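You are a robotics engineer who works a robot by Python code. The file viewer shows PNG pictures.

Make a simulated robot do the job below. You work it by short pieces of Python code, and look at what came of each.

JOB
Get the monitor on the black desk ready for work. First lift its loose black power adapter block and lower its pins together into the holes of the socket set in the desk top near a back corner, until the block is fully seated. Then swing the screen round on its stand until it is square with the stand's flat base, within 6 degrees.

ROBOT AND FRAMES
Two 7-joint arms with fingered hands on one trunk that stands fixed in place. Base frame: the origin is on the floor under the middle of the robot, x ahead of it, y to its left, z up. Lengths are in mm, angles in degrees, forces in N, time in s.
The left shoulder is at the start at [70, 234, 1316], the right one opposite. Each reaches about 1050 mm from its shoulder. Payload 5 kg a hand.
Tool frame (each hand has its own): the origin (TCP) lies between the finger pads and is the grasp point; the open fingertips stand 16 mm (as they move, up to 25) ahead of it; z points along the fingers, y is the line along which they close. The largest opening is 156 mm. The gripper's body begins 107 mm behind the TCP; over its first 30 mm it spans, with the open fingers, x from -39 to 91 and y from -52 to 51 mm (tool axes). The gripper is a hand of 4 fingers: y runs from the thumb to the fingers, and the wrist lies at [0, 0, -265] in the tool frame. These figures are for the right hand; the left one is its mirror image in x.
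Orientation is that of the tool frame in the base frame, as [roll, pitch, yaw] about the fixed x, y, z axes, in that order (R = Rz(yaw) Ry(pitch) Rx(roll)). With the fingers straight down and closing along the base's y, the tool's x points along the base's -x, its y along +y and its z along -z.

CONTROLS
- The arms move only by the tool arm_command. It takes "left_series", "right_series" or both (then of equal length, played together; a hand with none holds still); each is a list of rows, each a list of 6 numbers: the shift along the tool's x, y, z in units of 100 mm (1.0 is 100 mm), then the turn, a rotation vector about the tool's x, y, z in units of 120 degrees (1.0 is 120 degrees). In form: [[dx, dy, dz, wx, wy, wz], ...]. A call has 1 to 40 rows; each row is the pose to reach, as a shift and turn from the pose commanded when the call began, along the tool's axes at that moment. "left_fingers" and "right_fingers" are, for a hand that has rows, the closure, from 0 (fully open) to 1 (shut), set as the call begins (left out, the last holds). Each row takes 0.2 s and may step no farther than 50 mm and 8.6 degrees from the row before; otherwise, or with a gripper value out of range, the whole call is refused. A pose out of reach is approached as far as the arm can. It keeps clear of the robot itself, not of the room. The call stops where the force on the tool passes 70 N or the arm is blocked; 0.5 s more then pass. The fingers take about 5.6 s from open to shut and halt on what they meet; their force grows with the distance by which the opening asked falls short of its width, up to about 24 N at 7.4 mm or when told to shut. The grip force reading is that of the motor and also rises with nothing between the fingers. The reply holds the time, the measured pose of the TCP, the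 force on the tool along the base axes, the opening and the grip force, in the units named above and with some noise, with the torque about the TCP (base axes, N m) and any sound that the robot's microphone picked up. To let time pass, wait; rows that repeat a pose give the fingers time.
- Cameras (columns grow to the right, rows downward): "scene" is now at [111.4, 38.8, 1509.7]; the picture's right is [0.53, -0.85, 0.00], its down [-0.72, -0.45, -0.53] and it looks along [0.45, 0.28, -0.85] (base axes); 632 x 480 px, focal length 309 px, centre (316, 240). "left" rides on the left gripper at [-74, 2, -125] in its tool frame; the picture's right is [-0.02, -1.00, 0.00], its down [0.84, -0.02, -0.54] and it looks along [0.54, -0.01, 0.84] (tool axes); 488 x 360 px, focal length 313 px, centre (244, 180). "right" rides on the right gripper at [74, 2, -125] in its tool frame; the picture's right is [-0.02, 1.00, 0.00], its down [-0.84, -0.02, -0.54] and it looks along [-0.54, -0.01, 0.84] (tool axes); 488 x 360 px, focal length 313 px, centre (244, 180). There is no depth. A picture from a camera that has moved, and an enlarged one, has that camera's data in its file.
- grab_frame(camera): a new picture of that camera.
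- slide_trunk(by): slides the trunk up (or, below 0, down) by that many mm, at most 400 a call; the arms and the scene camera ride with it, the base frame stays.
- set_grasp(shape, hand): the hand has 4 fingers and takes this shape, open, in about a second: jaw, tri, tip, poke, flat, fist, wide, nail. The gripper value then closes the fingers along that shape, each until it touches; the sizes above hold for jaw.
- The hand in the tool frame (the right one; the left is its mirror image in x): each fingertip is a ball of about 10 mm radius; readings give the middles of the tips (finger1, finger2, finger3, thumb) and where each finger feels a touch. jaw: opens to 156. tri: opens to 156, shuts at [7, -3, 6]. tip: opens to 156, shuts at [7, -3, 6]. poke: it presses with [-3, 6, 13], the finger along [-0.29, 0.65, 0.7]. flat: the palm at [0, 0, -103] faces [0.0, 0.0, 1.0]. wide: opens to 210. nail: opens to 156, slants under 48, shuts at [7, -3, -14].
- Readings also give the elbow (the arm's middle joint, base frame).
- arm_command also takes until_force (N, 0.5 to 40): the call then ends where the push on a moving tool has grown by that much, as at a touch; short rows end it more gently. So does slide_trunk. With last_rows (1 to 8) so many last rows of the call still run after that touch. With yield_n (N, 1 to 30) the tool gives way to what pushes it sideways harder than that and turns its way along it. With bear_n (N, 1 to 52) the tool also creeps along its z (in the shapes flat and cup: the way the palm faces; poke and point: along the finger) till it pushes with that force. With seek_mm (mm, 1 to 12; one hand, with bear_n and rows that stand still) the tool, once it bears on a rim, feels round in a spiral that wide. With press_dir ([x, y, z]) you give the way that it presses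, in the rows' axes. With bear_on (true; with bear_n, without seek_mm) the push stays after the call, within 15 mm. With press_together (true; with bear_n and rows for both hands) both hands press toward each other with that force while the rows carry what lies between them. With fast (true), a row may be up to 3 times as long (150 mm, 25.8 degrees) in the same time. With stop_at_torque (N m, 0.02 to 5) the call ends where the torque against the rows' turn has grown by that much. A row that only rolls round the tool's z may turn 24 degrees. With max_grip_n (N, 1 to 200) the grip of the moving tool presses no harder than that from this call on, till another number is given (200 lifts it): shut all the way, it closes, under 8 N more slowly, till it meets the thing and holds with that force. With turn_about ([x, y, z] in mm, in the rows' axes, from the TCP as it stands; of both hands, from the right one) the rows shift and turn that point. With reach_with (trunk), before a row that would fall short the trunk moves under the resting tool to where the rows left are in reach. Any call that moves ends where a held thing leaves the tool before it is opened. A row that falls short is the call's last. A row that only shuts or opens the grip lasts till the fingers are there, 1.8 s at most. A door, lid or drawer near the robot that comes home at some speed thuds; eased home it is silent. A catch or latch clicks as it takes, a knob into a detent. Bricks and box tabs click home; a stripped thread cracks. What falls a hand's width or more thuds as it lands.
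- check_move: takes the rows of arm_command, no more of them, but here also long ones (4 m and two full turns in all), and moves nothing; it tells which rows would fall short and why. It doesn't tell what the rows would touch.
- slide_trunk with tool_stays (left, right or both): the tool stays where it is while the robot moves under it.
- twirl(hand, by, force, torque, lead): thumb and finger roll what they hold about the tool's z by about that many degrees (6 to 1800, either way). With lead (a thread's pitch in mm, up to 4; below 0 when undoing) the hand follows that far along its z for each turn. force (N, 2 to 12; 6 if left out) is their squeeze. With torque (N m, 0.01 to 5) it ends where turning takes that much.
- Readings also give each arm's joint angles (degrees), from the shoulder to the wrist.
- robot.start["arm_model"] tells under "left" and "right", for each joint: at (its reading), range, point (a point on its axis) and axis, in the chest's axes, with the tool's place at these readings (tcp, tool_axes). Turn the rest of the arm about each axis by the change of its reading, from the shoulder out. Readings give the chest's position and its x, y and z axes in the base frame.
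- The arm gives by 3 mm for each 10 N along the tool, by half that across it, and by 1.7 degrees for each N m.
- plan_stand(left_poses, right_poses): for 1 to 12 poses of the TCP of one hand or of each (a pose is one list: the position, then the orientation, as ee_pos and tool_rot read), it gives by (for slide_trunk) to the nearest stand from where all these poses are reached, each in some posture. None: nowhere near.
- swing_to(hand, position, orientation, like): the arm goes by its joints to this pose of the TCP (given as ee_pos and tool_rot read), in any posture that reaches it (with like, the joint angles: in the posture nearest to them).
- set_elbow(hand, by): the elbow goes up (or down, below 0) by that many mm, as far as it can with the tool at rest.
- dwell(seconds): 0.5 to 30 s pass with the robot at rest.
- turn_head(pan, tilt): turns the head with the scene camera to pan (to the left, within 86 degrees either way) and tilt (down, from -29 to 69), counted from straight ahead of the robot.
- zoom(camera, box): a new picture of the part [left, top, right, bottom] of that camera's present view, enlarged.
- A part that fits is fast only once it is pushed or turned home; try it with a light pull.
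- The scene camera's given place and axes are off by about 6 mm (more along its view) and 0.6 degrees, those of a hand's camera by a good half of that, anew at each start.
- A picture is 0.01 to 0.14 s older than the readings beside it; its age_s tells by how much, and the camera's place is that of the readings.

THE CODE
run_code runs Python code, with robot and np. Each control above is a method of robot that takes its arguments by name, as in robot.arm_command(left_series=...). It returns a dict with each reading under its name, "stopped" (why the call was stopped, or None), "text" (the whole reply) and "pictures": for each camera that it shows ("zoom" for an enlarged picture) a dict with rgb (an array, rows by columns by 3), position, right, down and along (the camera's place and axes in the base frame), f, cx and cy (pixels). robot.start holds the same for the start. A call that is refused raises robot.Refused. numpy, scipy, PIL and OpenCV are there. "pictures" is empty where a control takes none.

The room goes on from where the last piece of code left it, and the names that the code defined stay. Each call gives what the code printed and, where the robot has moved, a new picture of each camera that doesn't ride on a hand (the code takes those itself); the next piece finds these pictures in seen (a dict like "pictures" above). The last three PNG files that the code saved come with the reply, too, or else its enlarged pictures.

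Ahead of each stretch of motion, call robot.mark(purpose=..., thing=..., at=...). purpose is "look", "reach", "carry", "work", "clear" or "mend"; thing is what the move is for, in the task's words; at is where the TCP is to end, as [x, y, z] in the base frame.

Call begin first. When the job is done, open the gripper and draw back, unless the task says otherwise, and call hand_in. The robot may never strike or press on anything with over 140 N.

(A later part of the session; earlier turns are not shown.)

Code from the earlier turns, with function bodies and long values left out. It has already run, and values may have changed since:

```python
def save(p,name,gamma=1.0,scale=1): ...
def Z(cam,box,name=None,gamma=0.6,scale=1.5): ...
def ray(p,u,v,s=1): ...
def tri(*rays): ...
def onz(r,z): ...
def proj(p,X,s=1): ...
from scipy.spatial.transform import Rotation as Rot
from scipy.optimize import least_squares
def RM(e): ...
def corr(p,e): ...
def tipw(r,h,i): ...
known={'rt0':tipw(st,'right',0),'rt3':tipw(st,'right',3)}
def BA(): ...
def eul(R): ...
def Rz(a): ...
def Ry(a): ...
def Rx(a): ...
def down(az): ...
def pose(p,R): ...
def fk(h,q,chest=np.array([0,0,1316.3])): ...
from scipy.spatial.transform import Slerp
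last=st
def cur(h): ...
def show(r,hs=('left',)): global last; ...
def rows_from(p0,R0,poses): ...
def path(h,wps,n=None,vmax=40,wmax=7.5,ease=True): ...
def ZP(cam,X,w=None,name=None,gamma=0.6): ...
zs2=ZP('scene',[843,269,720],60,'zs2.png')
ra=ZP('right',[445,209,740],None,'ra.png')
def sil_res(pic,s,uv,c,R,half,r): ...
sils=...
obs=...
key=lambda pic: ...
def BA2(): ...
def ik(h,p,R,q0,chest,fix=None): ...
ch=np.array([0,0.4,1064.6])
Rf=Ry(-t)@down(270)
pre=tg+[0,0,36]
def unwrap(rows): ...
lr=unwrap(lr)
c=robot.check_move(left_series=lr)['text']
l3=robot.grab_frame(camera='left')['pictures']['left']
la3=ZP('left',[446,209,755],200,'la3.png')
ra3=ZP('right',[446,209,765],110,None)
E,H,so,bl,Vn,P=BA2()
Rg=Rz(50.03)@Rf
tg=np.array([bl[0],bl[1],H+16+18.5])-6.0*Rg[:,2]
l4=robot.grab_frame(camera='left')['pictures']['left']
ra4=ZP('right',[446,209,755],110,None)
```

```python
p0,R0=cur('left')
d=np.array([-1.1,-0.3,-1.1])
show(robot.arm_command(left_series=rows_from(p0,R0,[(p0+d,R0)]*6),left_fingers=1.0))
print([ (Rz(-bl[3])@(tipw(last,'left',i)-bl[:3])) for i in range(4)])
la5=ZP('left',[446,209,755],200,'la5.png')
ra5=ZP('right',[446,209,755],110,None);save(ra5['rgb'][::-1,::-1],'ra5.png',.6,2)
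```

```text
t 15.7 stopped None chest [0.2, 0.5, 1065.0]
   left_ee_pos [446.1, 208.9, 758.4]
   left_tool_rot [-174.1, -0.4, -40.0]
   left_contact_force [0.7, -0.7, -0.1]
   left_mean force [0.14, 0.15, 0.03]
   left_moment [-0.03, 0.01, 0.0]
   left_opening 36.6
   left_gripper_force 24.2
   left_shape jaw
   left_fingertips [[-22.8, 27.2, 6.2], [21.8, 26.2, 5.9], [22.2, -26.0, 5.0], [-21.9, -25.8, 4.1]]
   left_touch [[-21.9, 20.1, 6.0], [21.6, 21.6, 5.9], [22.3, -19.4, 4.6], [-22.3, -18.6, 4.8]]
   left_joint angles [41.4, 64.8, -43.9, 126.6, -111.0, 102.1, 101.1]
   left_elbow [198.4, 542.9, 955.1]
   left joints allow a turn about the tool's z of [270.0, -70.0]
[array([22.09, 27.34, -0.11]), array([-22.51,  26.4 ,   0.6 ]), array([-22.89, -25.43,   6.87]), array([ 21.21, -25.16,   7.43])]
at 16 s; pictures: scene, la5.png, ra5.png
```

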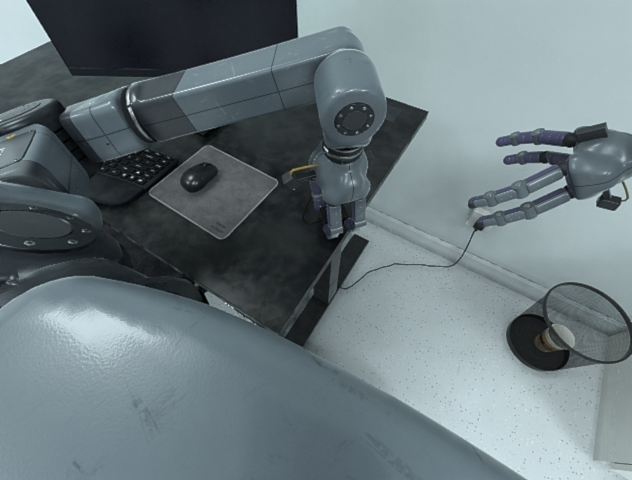

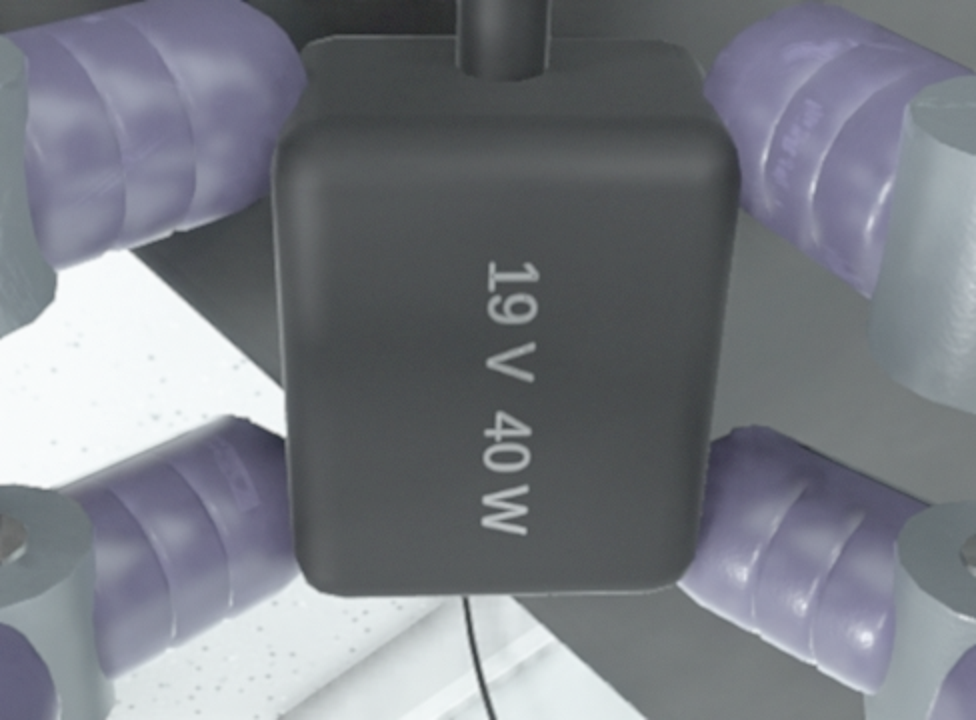

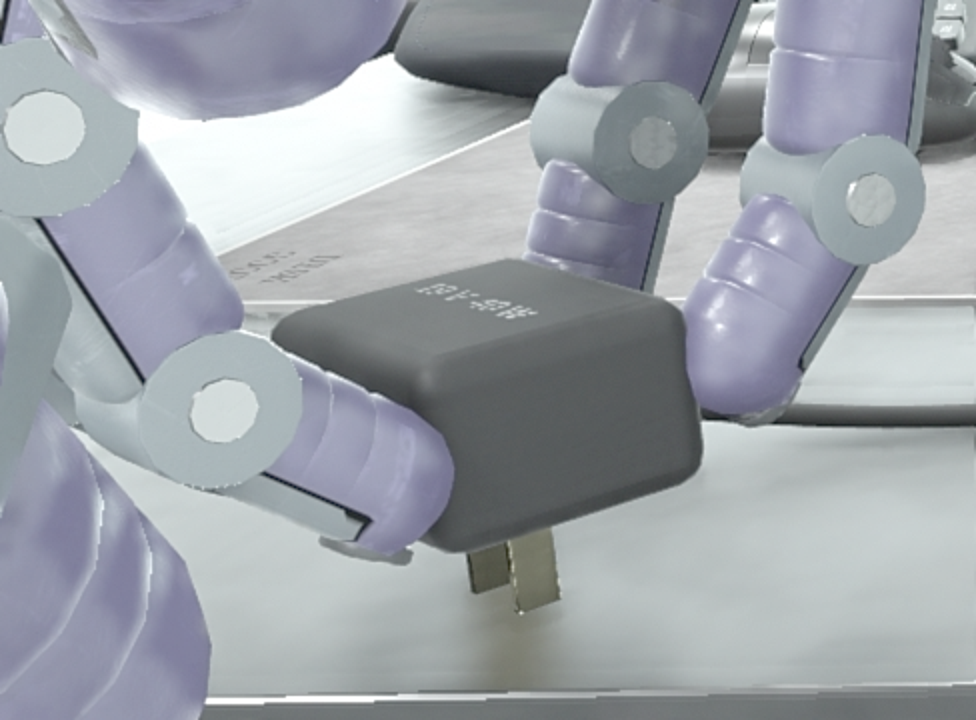

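```python
HB=np.array([24.9,19.9,14.0]);RB=4.6
EC={'right':E['right']+Vn[key(ra)],'left':E['left'],'scene':E['scene']+Vn[key(zs2)]}
def CR(pic):  # the right hand rests: use one fixed camera pose
    q=dict(pic);q.update({k:ra[k] for k in('position','right','down','along')});return corr(q,EC['right'])
def fitblock(ss,pts,c0,R0_):
    def f(x):
        c=c0+x[:3];R=Rot.from_rotvec(np.radians(x[3:])).as_matrix()@R0_;r=[]
        for pic,s,uv,sg in ss: r+=list(sil_res(pic,s,uv,c,R,HB,RB)/sg)
        for pic,s,a,uv in pts: r+=list((proj(pic,c+R@a,s)-uv)/2)
        return np.array(r)
    s=least_squares(f,np.zeros(6));print('cost',s.cost,len(s.fun),s.x,np.sqrt(np.diag(np.linalg.inv(s.jac.T@s.jac))))
    return c0+s.x[:3],Rot.from_rotvec(np.radians(s.x[3:])).as_matrix()@R0_
fl=lambda L:[(976-u,720-v) for u,v in L]
sl5=[(272,180),(282,380),(295,560),(306,584),(345,597),(650,592),(682,581),(697,540),(718,360),(740,180),(704,80),(660,40),(580,38),(350,35),(290,115)]
sr5=fl([(300,310),(495,261),(550,267),(660,297),(701,430),(680,483),(600,509),(470,549),(684,330)])
pp=[(CR(ra5),2,np.array(a),uv) for a,uv in zip([(-7.0,-3.15,-30.2),(-7.0,3.15,-30.2),(5.5,3.15,-30.2)],fl([(561,599),(520,614),(476,593)]))]
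cb,Rb=fitblock([(corr(la5,E['left']),2,sl5,.25),(CR(ra5),2,sr5,.25)],pp,bl[:3],Rz(bl[3]))
fitblock([(CR(ra5),2,sr5,.25)],pp,bl[:3],Rz(bl[3]))
fitblock([(corr(la5,E['left']),2,sl5,.25)],[],bl[:3],Rz(bl[3]))
p0,R0=cur('left');cT=R0.T@(cb-p0);RT=R0.T@Rb
def hand_for(c,R): 
    Rh=R@RT.T;return c-Rh@cT,Rh
ph,Rh=hand_for(np.array([so[0],so[1],H+.6+30+14]),Rz(90));print(ph,eul(Rh))
print(robot.check_move(left_series=rows_from(p0,R0,[(p0+[0,0,50],R0),(ph+[0,0,30],Rh),(ph,Rh),(ph-[0,0,38],Rh)]))['text'])
print(ik('left',ph,Rh,np.array([80,20,-60,35,-100,85,10.]),ch))
```

```text
cost 64.67955440360207 30 [-0.76  0.58  0.28 -0.32 -1.48 -1.37] [0.09 0.09 0.08 0.33 0.26 0.29]
cost 2.510425537538675 15 [-2.1   1.29 -0.33  1.44 -2.29 -0.76] [0.72 1.76 0.53 0.38 0.34 0.86]
cost 18.755312641046302 15 [-0.88  1.04  0.41 -6.68 -4.62 -2.39] [0.22 0.14 0.34 1.26 1.16 0.45]
[844.36 267.54 772.43] [-174.79    0.94  -88.67]
every row is in reach
left fingertips at the last pose, as now bent (base frame): [[816.0, 290.0, 727.0], [818.0, 246.0, 726.0], [870.0, 247.0, 732.0], [869.0, 291.0, 733.0]]
(array([  82.02,   23.  ,  -69.17,   30.69, -110.54,   87.49,    7.21]), np.float64(1.7026020036546362e-05), array([ 403.76,  342.84, 1029.77]))
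at 16 s; pictures: scene
```

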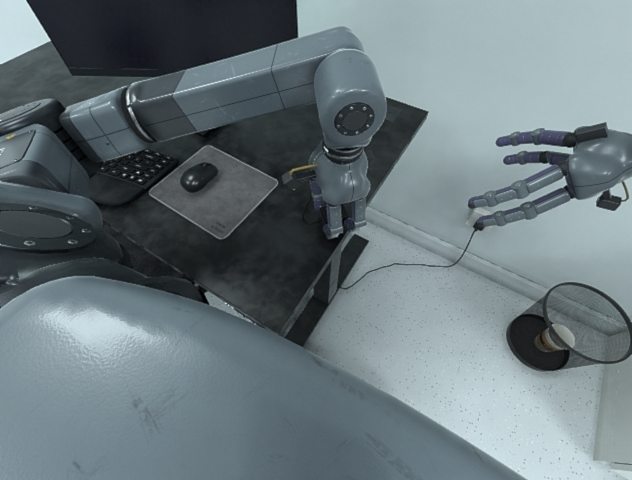

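```python
Rb=Rot.from_rotvec(np.radians([1.7,-2.0,-0.9])).as_matrix()@Rz(bl[3]);cb=bl[:3]+[-1.1,-0.5,0.2]
cT=R0.T@(cb-p0);RT=R0.T@Rb
ph,Rh=hand_for(np.array([so[0],so[1],H+.6+30+11]),Rz(90));print(ph,eul(Rh))
sl=Slerp([0,1],Rot.from_matrix([R0,Rh]))
lr=path('left',[(p0+[3,0,28],R0),(p0+[55,3,65],sl(.15).as_matrix()),([650,225,835],sl(.58).as_matrix()),([805,258,822],sl(.95).as_matrix()),(ph+[-3,-1,22],Rh),(ph,Rh)],vmax=26)
print(np.array([p0+R0@np.array(r[:3])*100 for r in lr]).round())
c=robot.check_move(left_series=lr)['text'];print(len(lr),c)
print(robot.check_move(left_series=lr+rows_from(p0,R0,[(ph-[0,0,35],Rh)]))['text'][:200])
assert c.startswith('every')
robot.mark(purpose='carry',thing='black power adapter block',at=ph.round().tolist())
show(robot.arm_command(left_series=lr))
l6=robot.grab_frame(camera='left')['pictures']['left'];save(l6,'l6.png',0.6,2)
rs6=ZP('right',[838,269,738],None,None);save(rs6['rgb'][::-1,::-1],'rs6.png',.6,2)
ss6=ZP('scene',[845,269,738],None,'ss6.png')
```

```text
[845.67 268.13 769.51] [-176.68    0.06  -89.13]
[[446. 209. 767.]
 [449. 209. 785.]
 [462. 210. 804.]
 [485. 211. 817.]
 [510. 212. 826.]
 [535. 214. 831.]
 [560. 216. 834.]
 [584. 218. 835.]
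 [609. 220. 835.]
 [633. 223. 835.]
 [656. 226. 835.]
 [680. 230. 836.]
 [704. 235. 837.]
 [728. 240. 837.]
 [752. 245. 835.]
 [776. 251. 831.]
 [800. 257. 824.]
 [824. 262. 813.]
 [841. 267. 796.]
 [845. 268. 778.]
 [846. 268. 770.]]
21 every row is in reach
left fingertips at the last pose, as now bent (base frame): [[818.0, 291.0, 763.0], [818.0, 247.0, 762.0], [871.0, 247.0, 766.0], [871.0, 291.0, 767.0]]
every row is in reach
left fingertips at the last pose, as now bent (base frame): [[818.0, 291.0, 728.0], [818.0, 247.0, 727.0], [871.0, 248.0, 732.0], [871.0, 292.0, 732.0]]
t 20.4 stopped None chest [0.4, 0.2, 1065.2]
   left_ee_pos [843.8, 269.6, 770.9]
   left_tool_rot [-176.7, 0.3, -88.7]
   left_contact_force [-0.3, -0.2, -1.5]
   left_moment [0.05, 0.01, -0.01]
   left_opening 36.6
   left_gripper_force 24.2
   left_shape jaw
   left_fingertips [[-22.8, 27.2, 6.2], [21.8, 26.2, 5.9], [22.2, -26.0, 5.0], [-21.9, -25.8, 4.1]]
   left_touch [[-22.5, 20.8, 5.9], [22.0, 20.8, 6.1], [22.0, -19.6, 5.1], [-21.7, -19.5, 5.4]]
   left_joint angles [80.6, 19.7, -59.5, 25.4, -118.9, 89.9, 3.8]
   left_elbow [409.6, 326.2, 1026.2]
   left joints allow a turn about the tool's z of [170.0, -170.0]
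at 20 s; pictures: scene, l6.png, rs6.png, ss6.png
```

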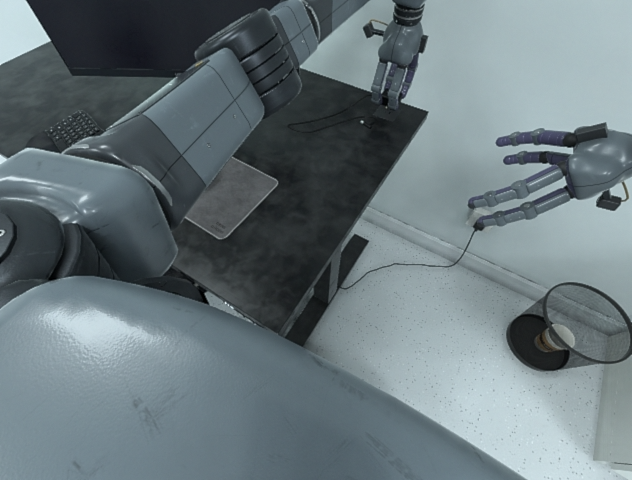

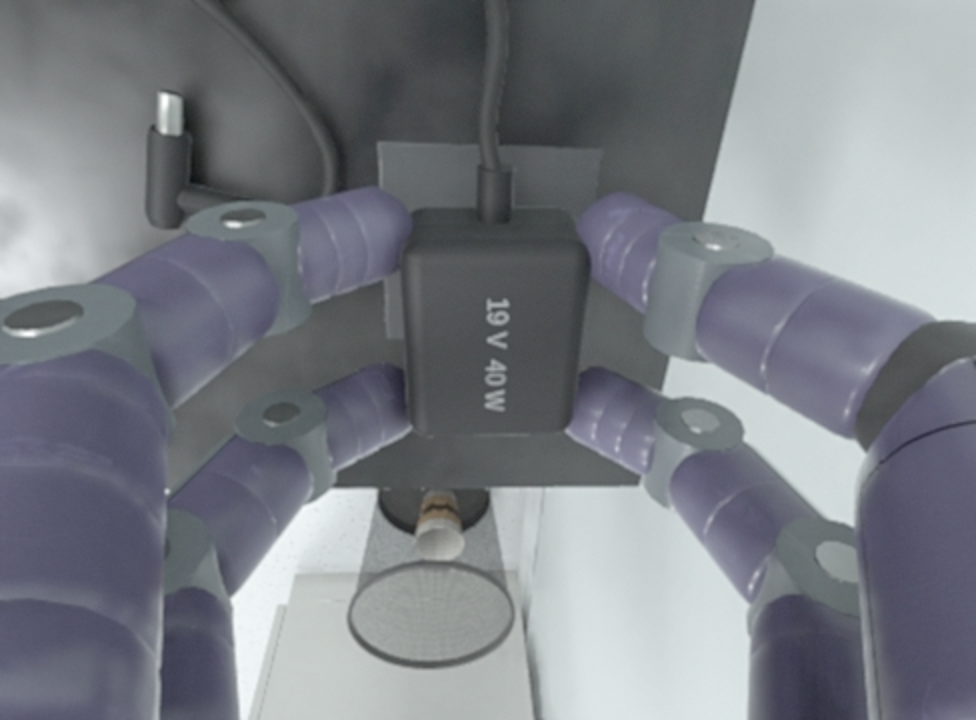

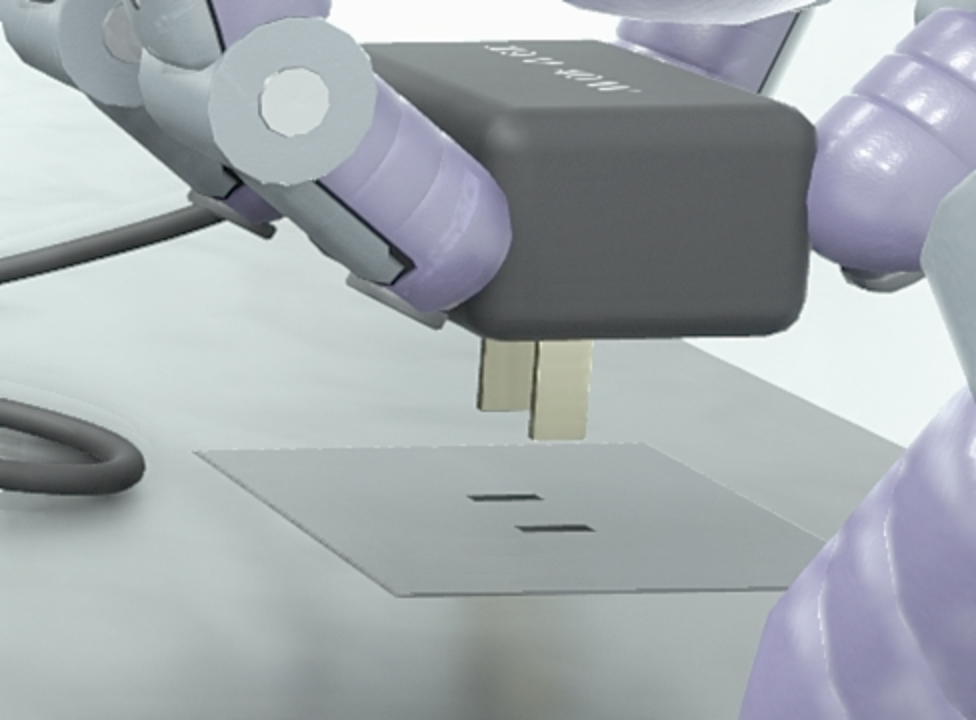

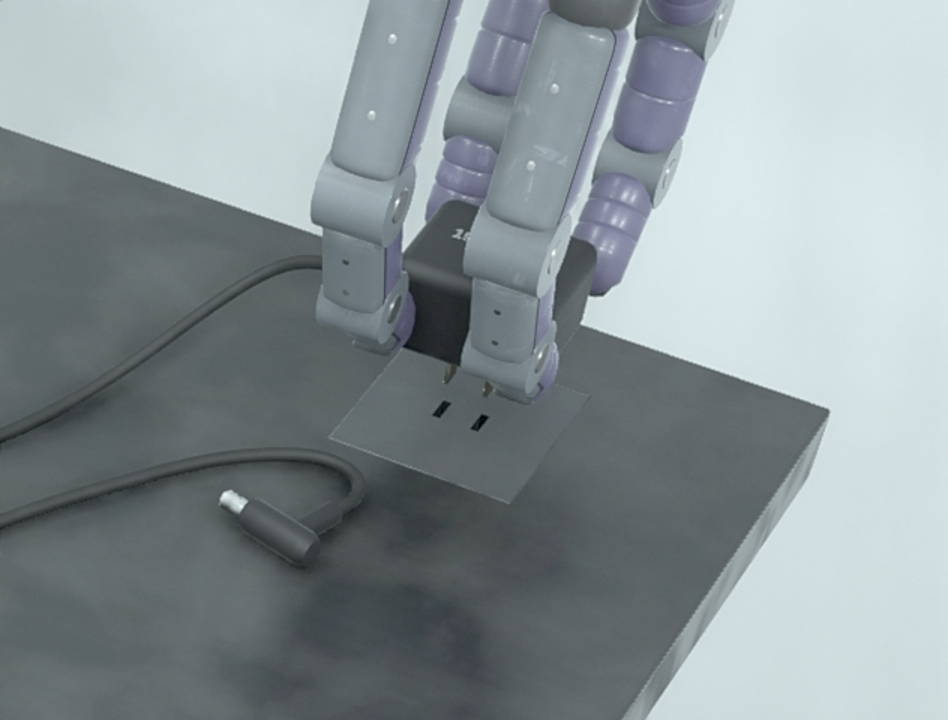

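```python
ss7=ZP('scene',[845,269,727],30,'ss7.png')
la7=ZP('left',[845,272,745],220,'la7.png')
for i in (4,5):
    for dz in (0,11,12,13): print(i,dz,np.array([976,720])-proj(CR(rs6),P[f's{i}']+[0,0,dz],2),proj(corr(ss7,EC['scene']),P[f's{i}']+[0,0,dz],1.5))
```

```text
4 0 [508.73 495.08] [409.79 386.68]
4 11 [514.58 409.91] [427.64 300.39]
4 12 [515.12 402.13] [429.28 292.45]
4 13 [515.65 394.35] [430.92 284.49]
5 0 [558.44 525.61] [511.79 422.95]
5 11 [564.66 438.23] [530.86 336.68]
5 12 [565.23 430.25] [532.61 328.74]
5 13 [565.79 422.26] [534.37 320.79]
at 20 s; pictures: ss7.png, la7.png
```

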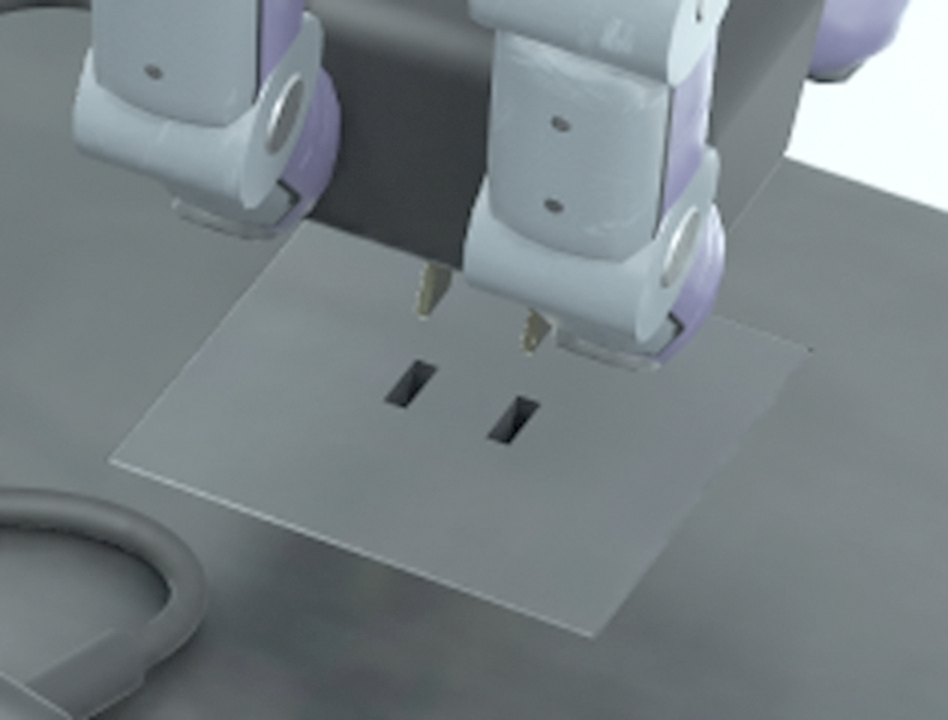

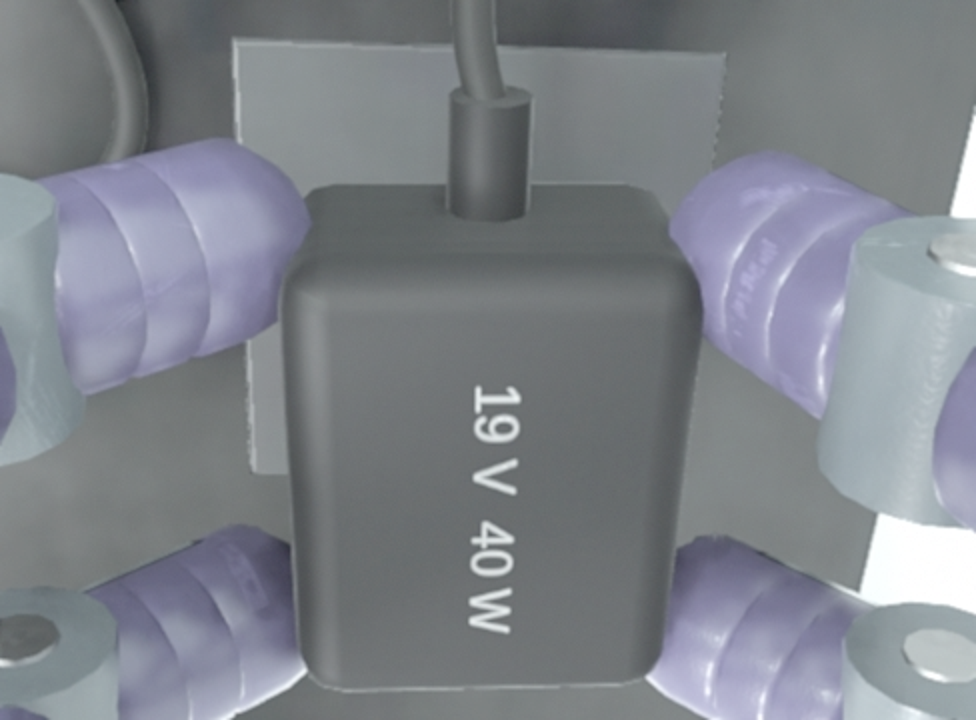

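```python
SO=np.array([so[0],so[1],H+.6])
def fitrel(views,c0):
    def f(x):
        c=c0+x[:3];R=Rot.from_rotvec(np.radians(x[3:6])).as_matrix()@Rz(90+so[2]);r=[]
        for k,(pic,s,sp,uv,pts) in enumerate(views):
            e=x[6+6*k:12+6*k];q=corr(pic,e);r+=list(e/[1.5,1.5,1.5,.25,.25,.25])
            for n,a in sp.items(): r+=list((proj(q,P[n],s)-a)/1.5)
            if uv: r+=list(sil_res(q,s,uv,c,R,HB,RB)/.25)
            for a,b in pts: r+=list((proj(q,c+R@np.array(a),s)-b)/2)
        return np.array(r)
    s=least_squares(f,np.zeros(6+6*len(views)));x=s.x
    c=c0+x[:3];R=Rot.from_rotvec(np.radians(x[3:6])).as_matrix()@Rz(90+so[2])
    print('cost',s.cost,len(s.fun),'centre',c-SO,'rot',x[3:6],'tips',c+R@[0,0,-30.2]-SO,'sd',np.sqrt(np.diag(np.linalg.inv(s.jac.T@s.jac)))[:6])
    return c,R
F=lambda u,v:(976-u,720-v)
views=[(CR(rs6),2,{'s4':F(505,497),'s5':F(555,528),'s3':F(194,452),'s2':F(397,596),'s0':F(645,443)},fl([(400,42),(590,41),(700,75),(770,99),(806,280),(760,336),(500,339),(620,338),(465,328)]),[((-7.05,3.15,-30.2),F(535,440)),((-7.05,-3.15,-30.2),F(585,439)),((5.55,3.15,-30.2),F(482,411))]),
(corr(ss7,EC['scene']),1.5,{'s4':(411,384),'s5':(513,420),'s3':(110,460),'s2':(595,636),'s1':(812,349)},[(330,224),(450,267),(750,208),(780,163)],[((6.3,3.15,-30.2),(423,318)),((-6.3,3.15,-30.2),(527,352))]),
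(corr(la7,E['left']),2,{'s3':(233,40),'s0':(726,54),'s2':(253,473)},[(340,185),(610,184),(660,205),(702,305),(682,480),(662,640),(646,675),(610,686),(350,690),(312,678),(301,650),(290,480),(281,310),(297,260)],[])]
cb,Rb=fitrel(views,SO+[0,0,42])
fitrel(views[:2],SO+[0,0,42]);fitrel(views[::2],SO+[0,0,42]);
```

```text
cost 33.09366366941849 81 centre [-1.01 -1.15 41.94] rot [-0.06  0.57  0.88] tips [-1.31 -1.19 11.74] sd [0.15 0.14 0.11 0.27 0.27 0.29]
cost 10.655077776043091 55 centre [-0.75 -0.93 41.88] rot [-0.19  0.76  0.66] tips [-1.15 -1.03 11.68] sd [0.24 0.22 0.15 0.31 0.33 0.74]
cost 27.034775818492008 57 centre [-1.13 -1.29 41.87] rot [-0.29  0.55  0.83] tips [-1.42 -1.45 11.67] sd [0.17 0.2  0.14 0.33 0.31 0.3 ]
at 20 s; pictures: none, as the robot has not moved
```

```python
def move_block(cb,Rb,c1,R1):
    p0,R0=cur('left');D=R1@Rb.T
    return c1+D@(p0-cb),D@R0
RS=Rz(90+so[2])
p1,R1=move_block(cb,Rb,SO+[0,0,30.2+2.2],RS)
robot.mark(purpose='carry',thing='black power adapter block',at=p1.round().tolist())
show(robot.arm_command(left_series=path('left',[(p1,R1)],n=4),until_force=4))
print(p1,eul(R1))
rs8=ZP('right',[838,269,735],None,None);save(rs8['rgb'][::-1,::-1],'rs8.png',.6,2)
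ss8=ZP('scene',[845,269,727],30,'ss8.png')
la8=ZP('left',[845,272,738],220,'la8.png')
```

```text
t 21.5 stopped None chest [0.5, 0.4, 1065.2]
   left_ee_pos [845.7, 268.9, 759.8]
   left_tool_rot [-176.1, 0.2, -89.7]
   left_contact_force [0.1, -0.3, -1.7]
   left_moment [0.0, -0.02, -0.01]
   left_opening 36.6
   left_gripper_force 24.0
   left_shape jaw
   left_fingertips [[-22.8, 27.2, 6.2], [21.8, 26.2, 5.9], [22.2, -26.0, 5.0], [-21.9, -25.8, 4.1]]
   left_touch [[-22.1, 20.8, 6.1], [21.5, 21.0, 6.0], [22.0, -18.5, 5.0], [-22.4, -18.8, 4.8]]
   left_joint angles [79.6, 20.2, -59.5, 26.2, -118.7, 88.7, 2.9]
   left_elbow [408.0, 327.5, 1021.8]
   left joints allow a turn about the tool's z of [170.0, -170.0]
[844.74 270.75 761.36] [-176.13    0.35  -89.58]
at 22 s; pictures: scene, rs8.png, ss8.png, la8.png
```

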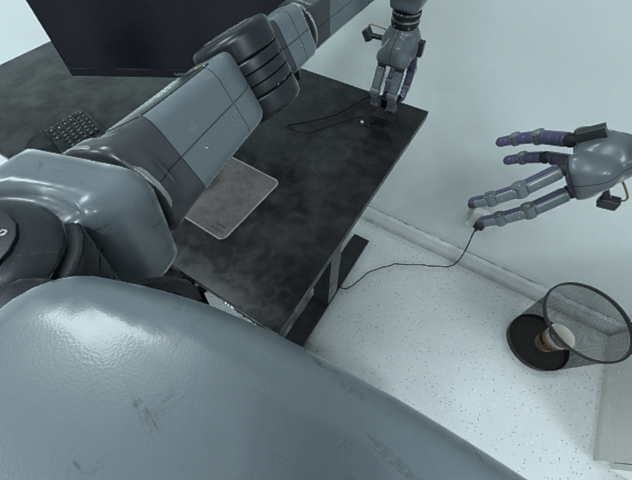

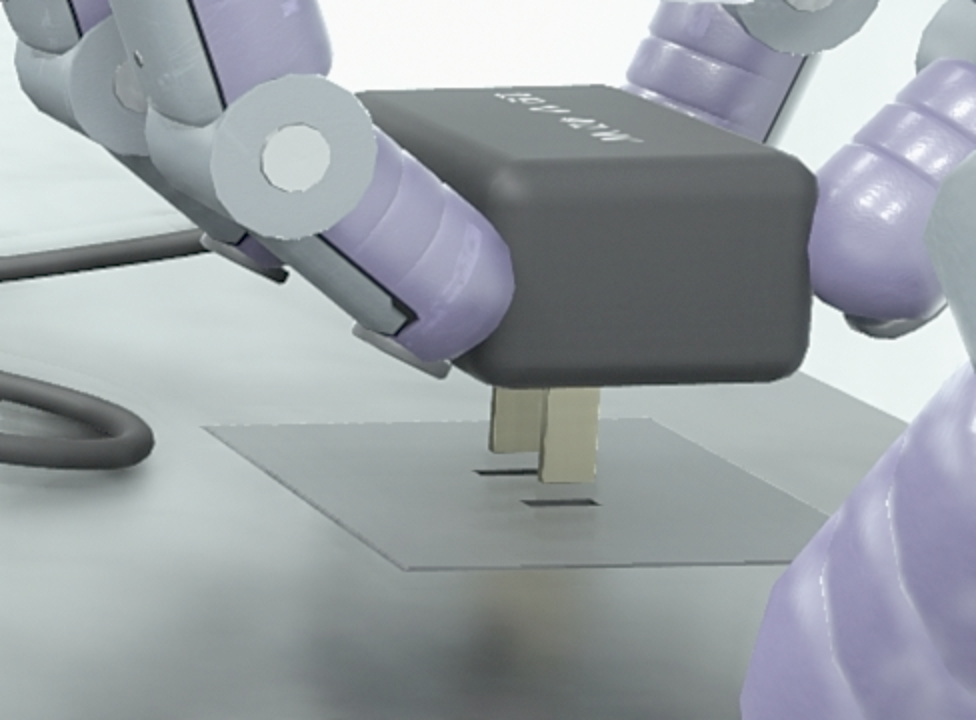

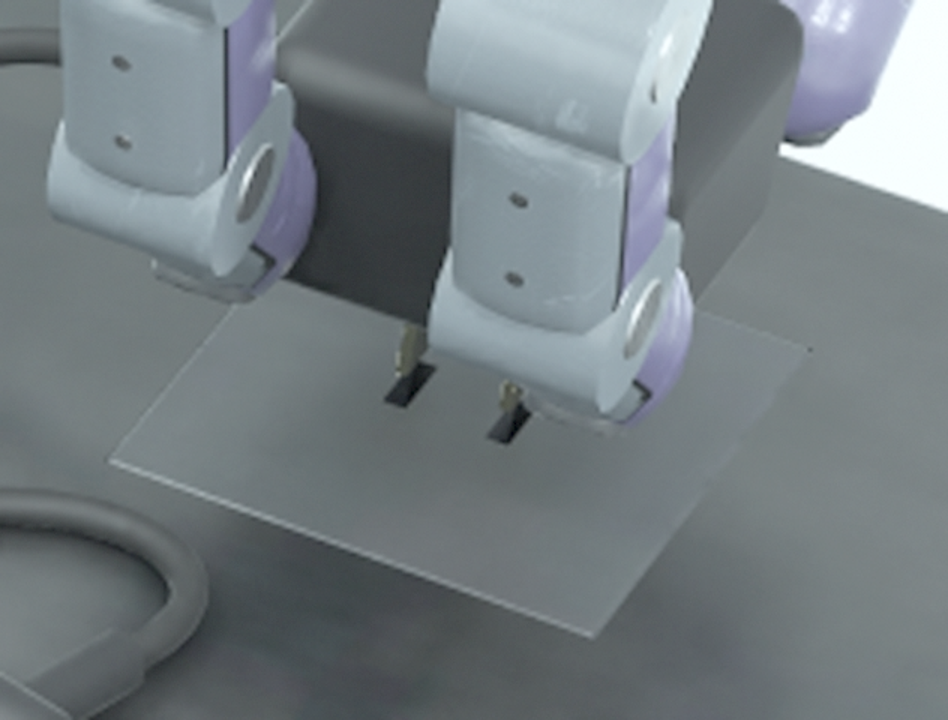

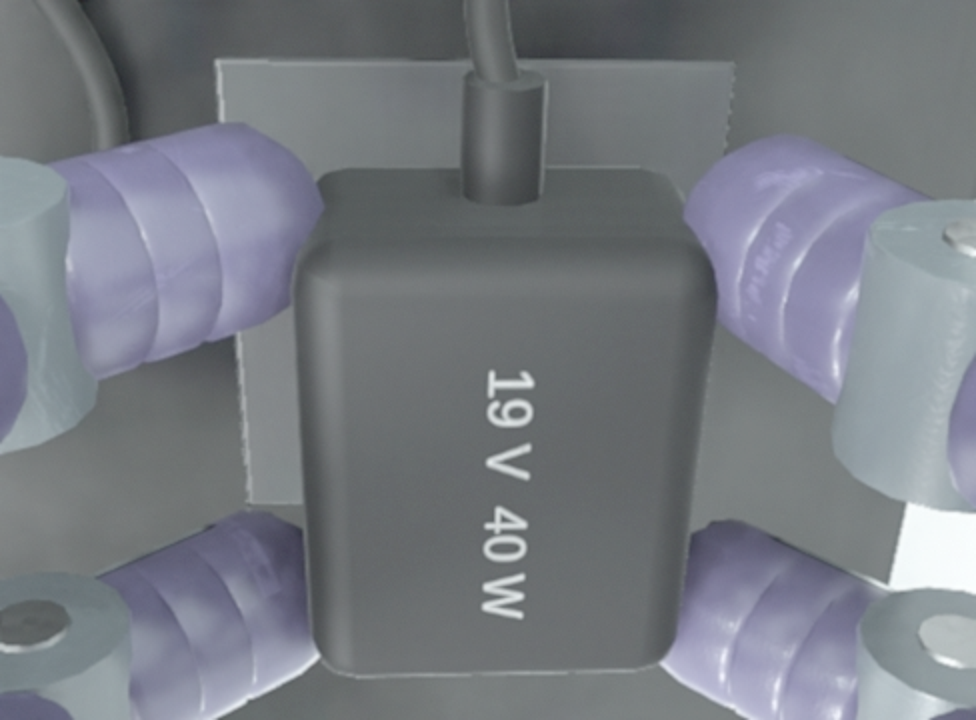

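```python
sh=2*np.array([la8['cx']-la7['cx'],la8['cy']-la7['cy']]);print(sh,la8['f'],la7['f'])
sl7=views[2][3]
views8=[(CR(rs8),2,{'s5':F(561,503),'s3':F(202,427),'s2':F(404,569),'s0':F(651,418)},fl([(400,90),(595,85),(700,119),(775,150),(810,330),(765,381),(510,388),(620,385),(468,374)]),[((-7.05,3.15,-30.2),F(545,483)),((-7.05,-3.15,-30.2),F(594,481)),((5.55,3.15,-30.2),F(494,453))]),
(corr(ss8,EC['scene']),1.5,{'s4':(411,384),'s5':(513,420),'s3':(110,460),'s2':(595,636),'s1':(812,349)},[(300,283),(420,326),(720,273),(760,218)],[((6.3,3.15,-30.2),(401,377)),((-6.3,3.15,-30.2),(504,412))]),
(corr(la8,E['left']),2,{'s3':(216,60),'s0':(735,63),'s2':(248,504)},[tuple(np.array(a)+sh) for a in sl7],[])]
cb,Rb=fitrel(views8,SO+[0,0,32])
fitrel(views8[:2],SO+[0,0,32]);fitrel(views8[::2],SO+[0,0,32]);
```

```text
[ 13.2 -14.8] 694.3 691.3
cost 43.11051365609803 79 centre [ 0.52  0.35 32.84] rot [ 0.02 -0.15  0.09] tips [0.6  0.37 2.64] sd [0.14 0.14 0.11 0.27 0.27 0.29]
cost 10.686481958190294 53 centre [ 0.76  0.75 32.74] rot [-0.21 -0.08  0.  ] tips [0.8  0.64 2.54] sd [0.23 0.22 0.15 0.31 0.34 0.71]
cost 35.154535535507016 55 centre [ 0.42  0.07 32.82] rot [-0.21 -0.2  -0.05] tips [ 0.53 -0.04  2.62] sd [0.16 0.18 0.13 0.33 0.31 0.3 ]
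at 22 s; pictures: none, as the robot has not moved
```

```python
p0,R0=cur('left');pH=p0.copy()
po=[(p0+[-0.65,-0.45,-d],R0) for d in (0.8,2,4,6.5,9,11.5,14,16,18,19.5,21,22)]
robot.mark(purpose='work',thing='black power adapter block',at=(p0+[0,0,-20]).round().tolist())
show(robot.arm_command(left_series=rows_from(p0,R0,po),until_force=14))
rs9=ZP('right',[838,269,735],None,None);save(rs9['rgb'][::-1,::-1],'rs9.png',.6,2)
ss9=ZP('scene',[845,269,730],36,'ss9.png')
la9=ZP('left',[845,272,725],240,'la9.png')
```

```text
t 24.7 stopped stopped in row 12 (left hand): the force on the tool changed by as much as was asked; the commanded pose now lies on the row's line, as far along as the tool got chest [-0.1, 0.3, 1065.1]
   left_ee_pos [845.5, 269.5, 746.9]
   left_tool_rot [-176.1, 0.2, -89.7]
   left_contact_force [-1.2, 1.0, 2.7]
   left_moment [0.03, 0.01, 0.0]
   left_opening 36.7
   left_gripper_force 23.9
   left_shape jaw
   left_fingertips [[-22.4, 26.9, 4.8], [21.3, 27.2, 5.4], [22.2, -26.0, 5.0], [-21.9, -25.8, 4.1]]
   left_touch [[-22.5, 21.4, 6.3], [22.2, 21.3, 5.5], [21.4, -19.5, 5.1], [-21.6, -19.1, 4.9]]
   left_joint angles [78.8, 19.9, -59.9, 25.6, -118.6, 87.5, 2.9]
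   left_elbow [405.6, 326.9, 1015.9]
   left joints allow a turn about the tool's z of [170.0, -170.0]
   stopped in row 12 (left hand) the force on the tool changed by as much as was asked; the commanded pose now lies on the row's line, as far along as the tool got
at 25 s; pictures: scene, rs9.png, ss9.png, la9.png
```

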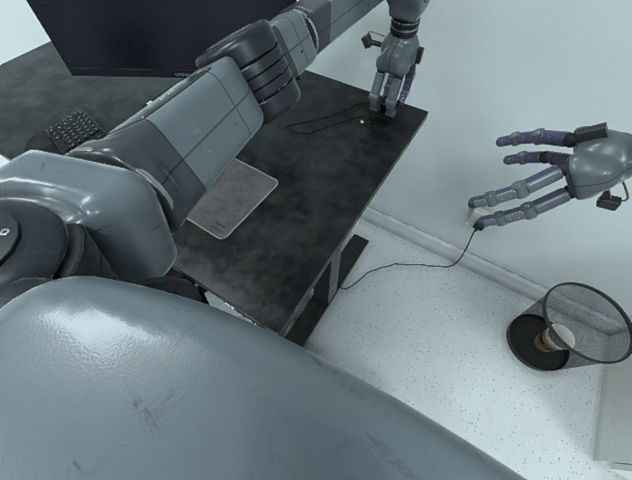

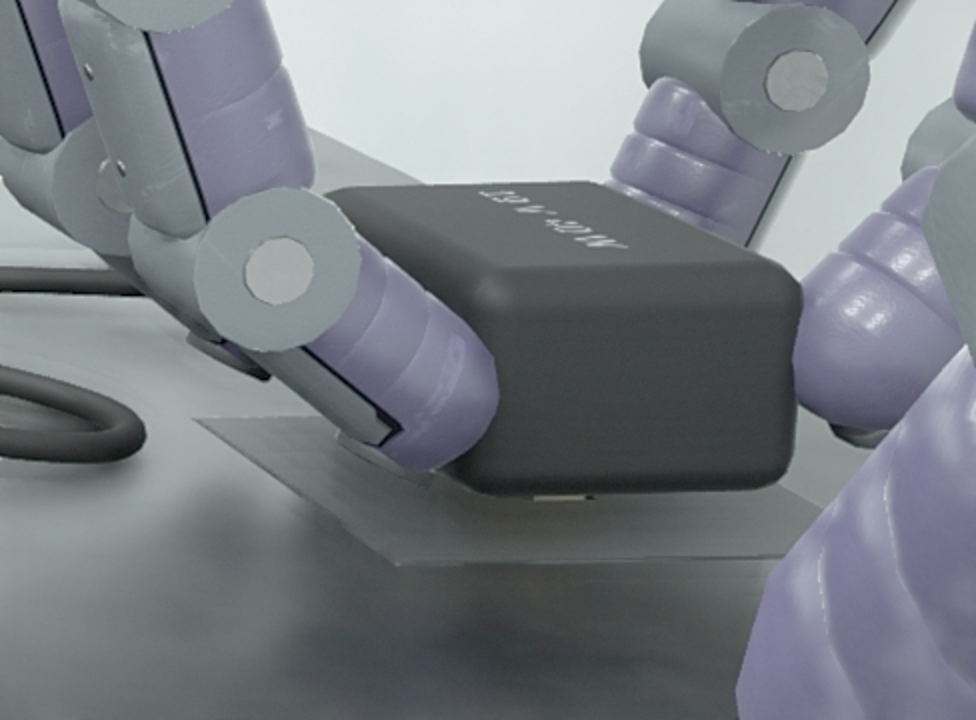

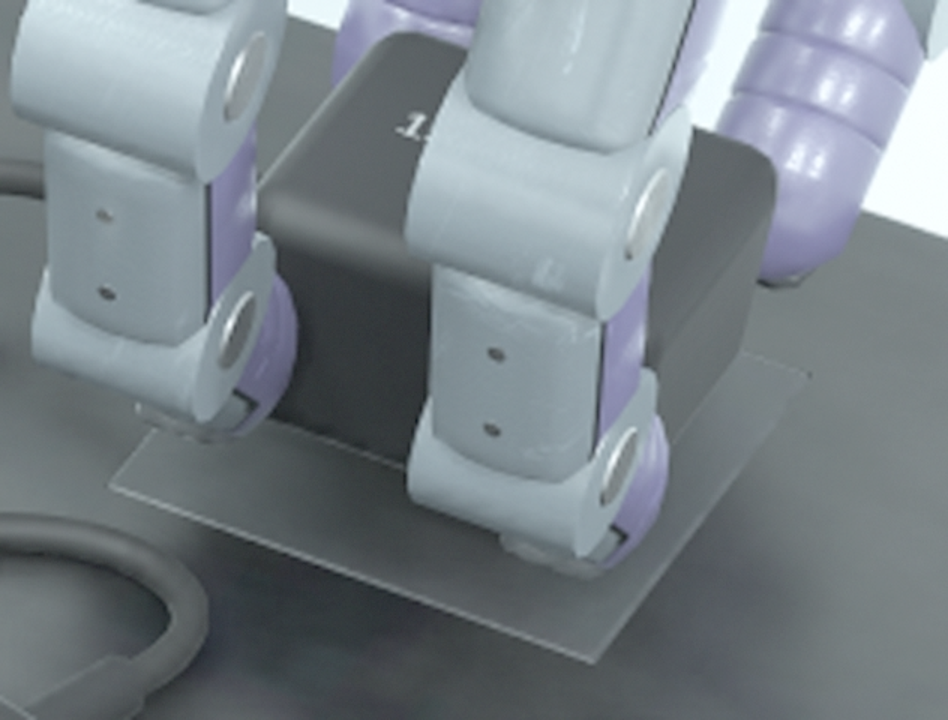

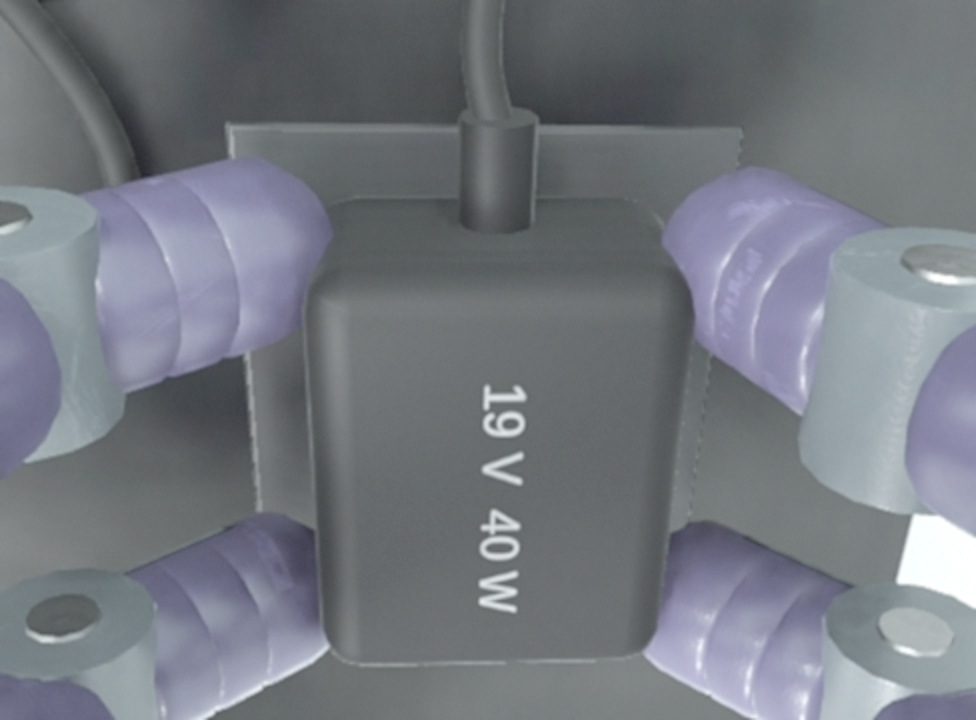

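```python
p0,R0=cur('left')
po=[(p0+[-0.1,0.1,-d],R0) for d in np.arange(2,19.1,1.7)]
robot.mark(purpose='work',thing='black power adapter block',at=(p0+[0,0,-6]).round().tolist())
r=robot.arm_command(left_series=rows_from(p0,R0,po),until_force=30);show(r)
rs10=ZP('right',[838,269,735],None,None);save(rs10['rgb'][::-1,::-1],'rs10.png',.6,2)
ss10=ZP('scene',[845,269,730],36,'ss10.png')
la10=ZP('left',[845,272,722],240,'la10.png')
```

```text
t 27.1 stopped None chest [-2.2, -0.7, 1066.4]
   left_ee_pos [844.8, 270.0, 740.8]
   left_tool_rot [-175.8, 0.2, -89.6]
   left_contact_force [-1.6, 4.7, 22.9]
   left_moment [0.03, 0.14, -0.02]
   left_opening 37.2
   left_gripper_force 24.5
   left_shape jaw
   left_fingertips [[-22.4, 26.9, 4.8], [21.3, 27.2, 5.4], [22.2, -26.0, 5.0], [-21.9, -25.8, 4.1]]
   left_touch [[-21.8, 20.5, 6.0], [22.4, 21.2, 6.1], [22.2, -20.2, 5.2], [-22.2, -18.9, 4.8]]
   left_joint angles [78.4, 19.5, -59.9, 24.6, -118.5, 86.5, 2.4]
   left_elbow [405.4, 324.9, 1016.7]
   left joints allow a turn about the tool's z of [170.0, -170.0]
   heard snap
at 27 s; pictures: scene, rs10.png, ss10.png, la10.png
```

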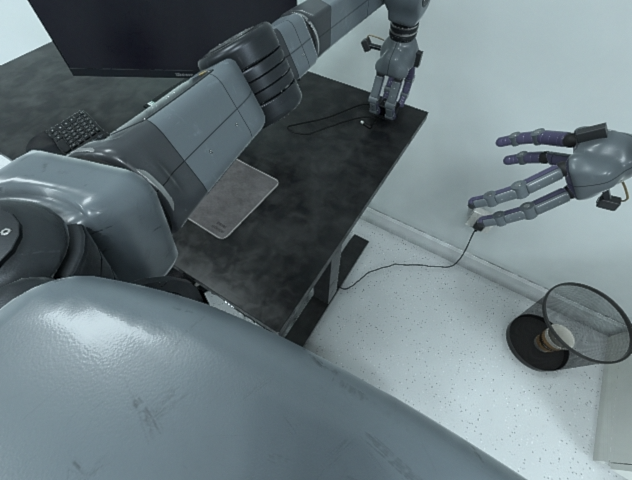

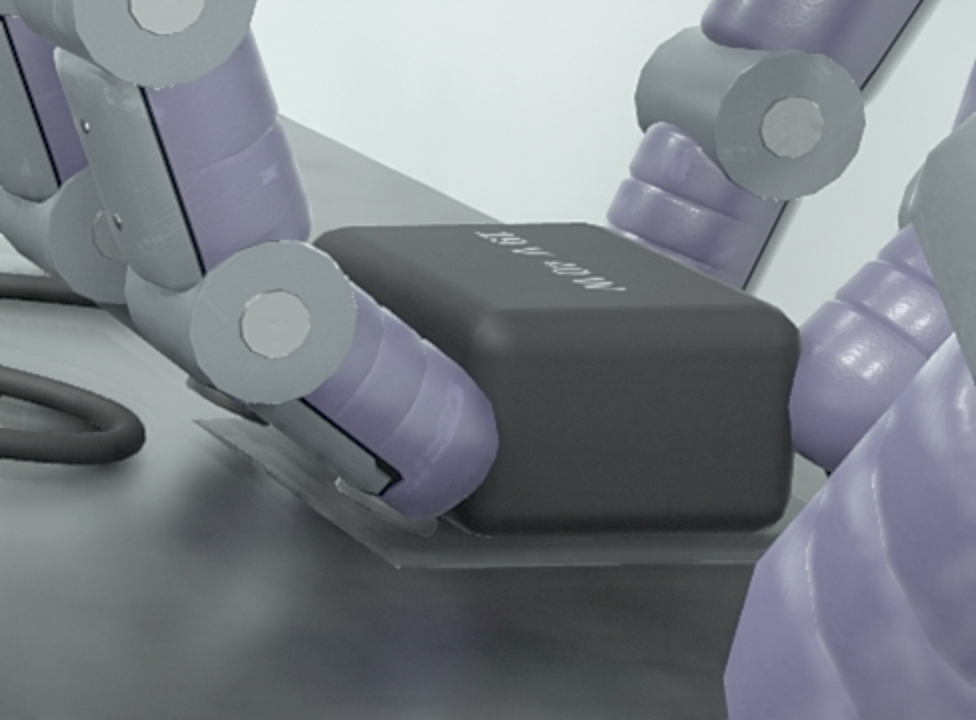

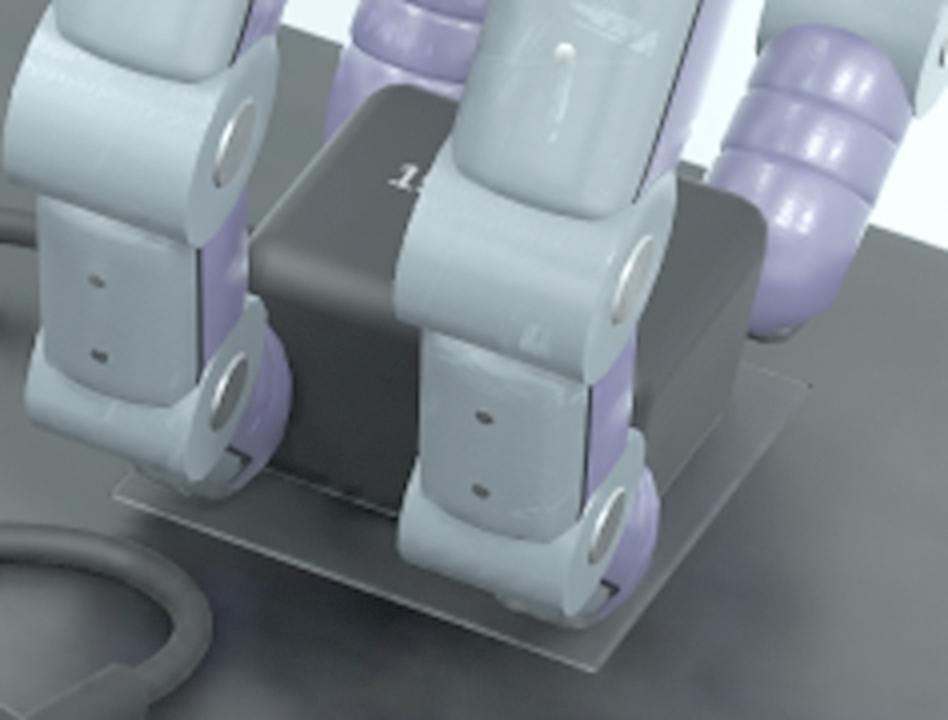

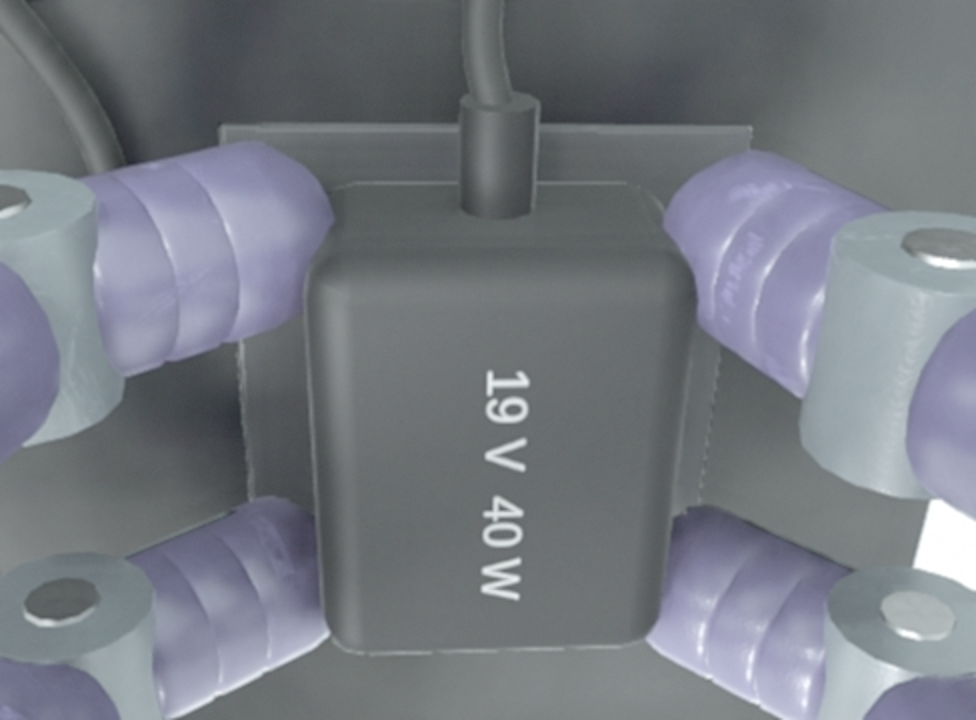

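```python
views10=[(CR(rs10),2,{'s3':F(193,420),'s2':F(397,567)},fl([(350,226),(580,222),(690,269),(770,307),(792,480),(740,532),(490,534),(620,533),(455,520)]),[]),
(corr(ss10,EC['scene']),1.5,{'s3':(112,496),'s2':(596,671),'s1':(811,385)},[(290,478),(390,515),(680,469),(715,428),(300,177),(355,108),(430,91),(730,191)],[]),
(corr(la10,E['left']),2,{'s3':(220,126),'s0':(752,128)},[(360,183),(620,184),(697,305),(680,460),(662,610),(610,648),(370,653),(322,610),(305,300)],[])]
cb,Rb=fitrel(views10,SO+[0,0,14])
assert cb[2]-SO[2]<15
p0,R0=cur('left')
po=[(p0+[0,0,d],R0) for d in (3,7,11,14,16,17.3,17.3,17.3)]
robot.mark(purpose='work',thing='black power adapter block',at=p0.round().tolist())
r=robot.arm_command(left_series=rows_from(p0,R0,po));show(r)
rs11=ZP('right',[838,269,735],None,None);save(rs11['rgb'][::-1,::-1],'rs11.png',.6,2)
print(rs10['cx'],rs10['cy'],rs10['f'],rs11['cx'],rs11['cy'],rs11['f'])
r11=robot.grab_frame(camera='right')['pictures']['right'];save(r11['rgb'][::-1,::-1],'r11.png',.7,2)
```

```text
cost 15.711398043677653 58 centre [-0.11 -0.05 14.25] rot [-0.69  0.66  0.15] tips [ -0.46  -0.42 -15.94] sd [0.16 0.14 0.14 0.33 0.39 0.32]
t 28.8 stopped None chest [0.8, 0.1, 1067.6]
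   left_ee_pos [844.4, 271.0, 741.3]
   left_tool_rot [-176.1, 0.2, -89.8]
   left_contact_force [3.0, 0.7, -3.2]
   left_mean force [2.57, 1.41, -2.83]
   left_moment [-0.03, 0.01, 0.04]
   left_opening 37.1
   left_gripper_force 24.1
   left_shape jaw
   left_fingertips [[-22.4, 26.9, 4.8], [21.3, 27.2, 5.4], [22.2, -26.0, 5.0], [-21.9, -25.8, 4.1]]
   left_touch [[-21.5, 20.6, 6.0], [22.1, 20.6, 5.9], [22.8, -20.3, 4.6], [-21.7, -20.3, 4.9]]
   left_joint angles [78.4, 20.2, -60.1, 26.0, -118.2, 87.2, 3.0]
   left_elbow [407.0, 327.2, 1014.6]
   left joints allow a turn about the tool's z of [170.0, -170.0]
1135.0 366.0 1878.0 1129.0 360.0 1878.0
at 29 s; pictures: scene, rs11.png, r11.png
```

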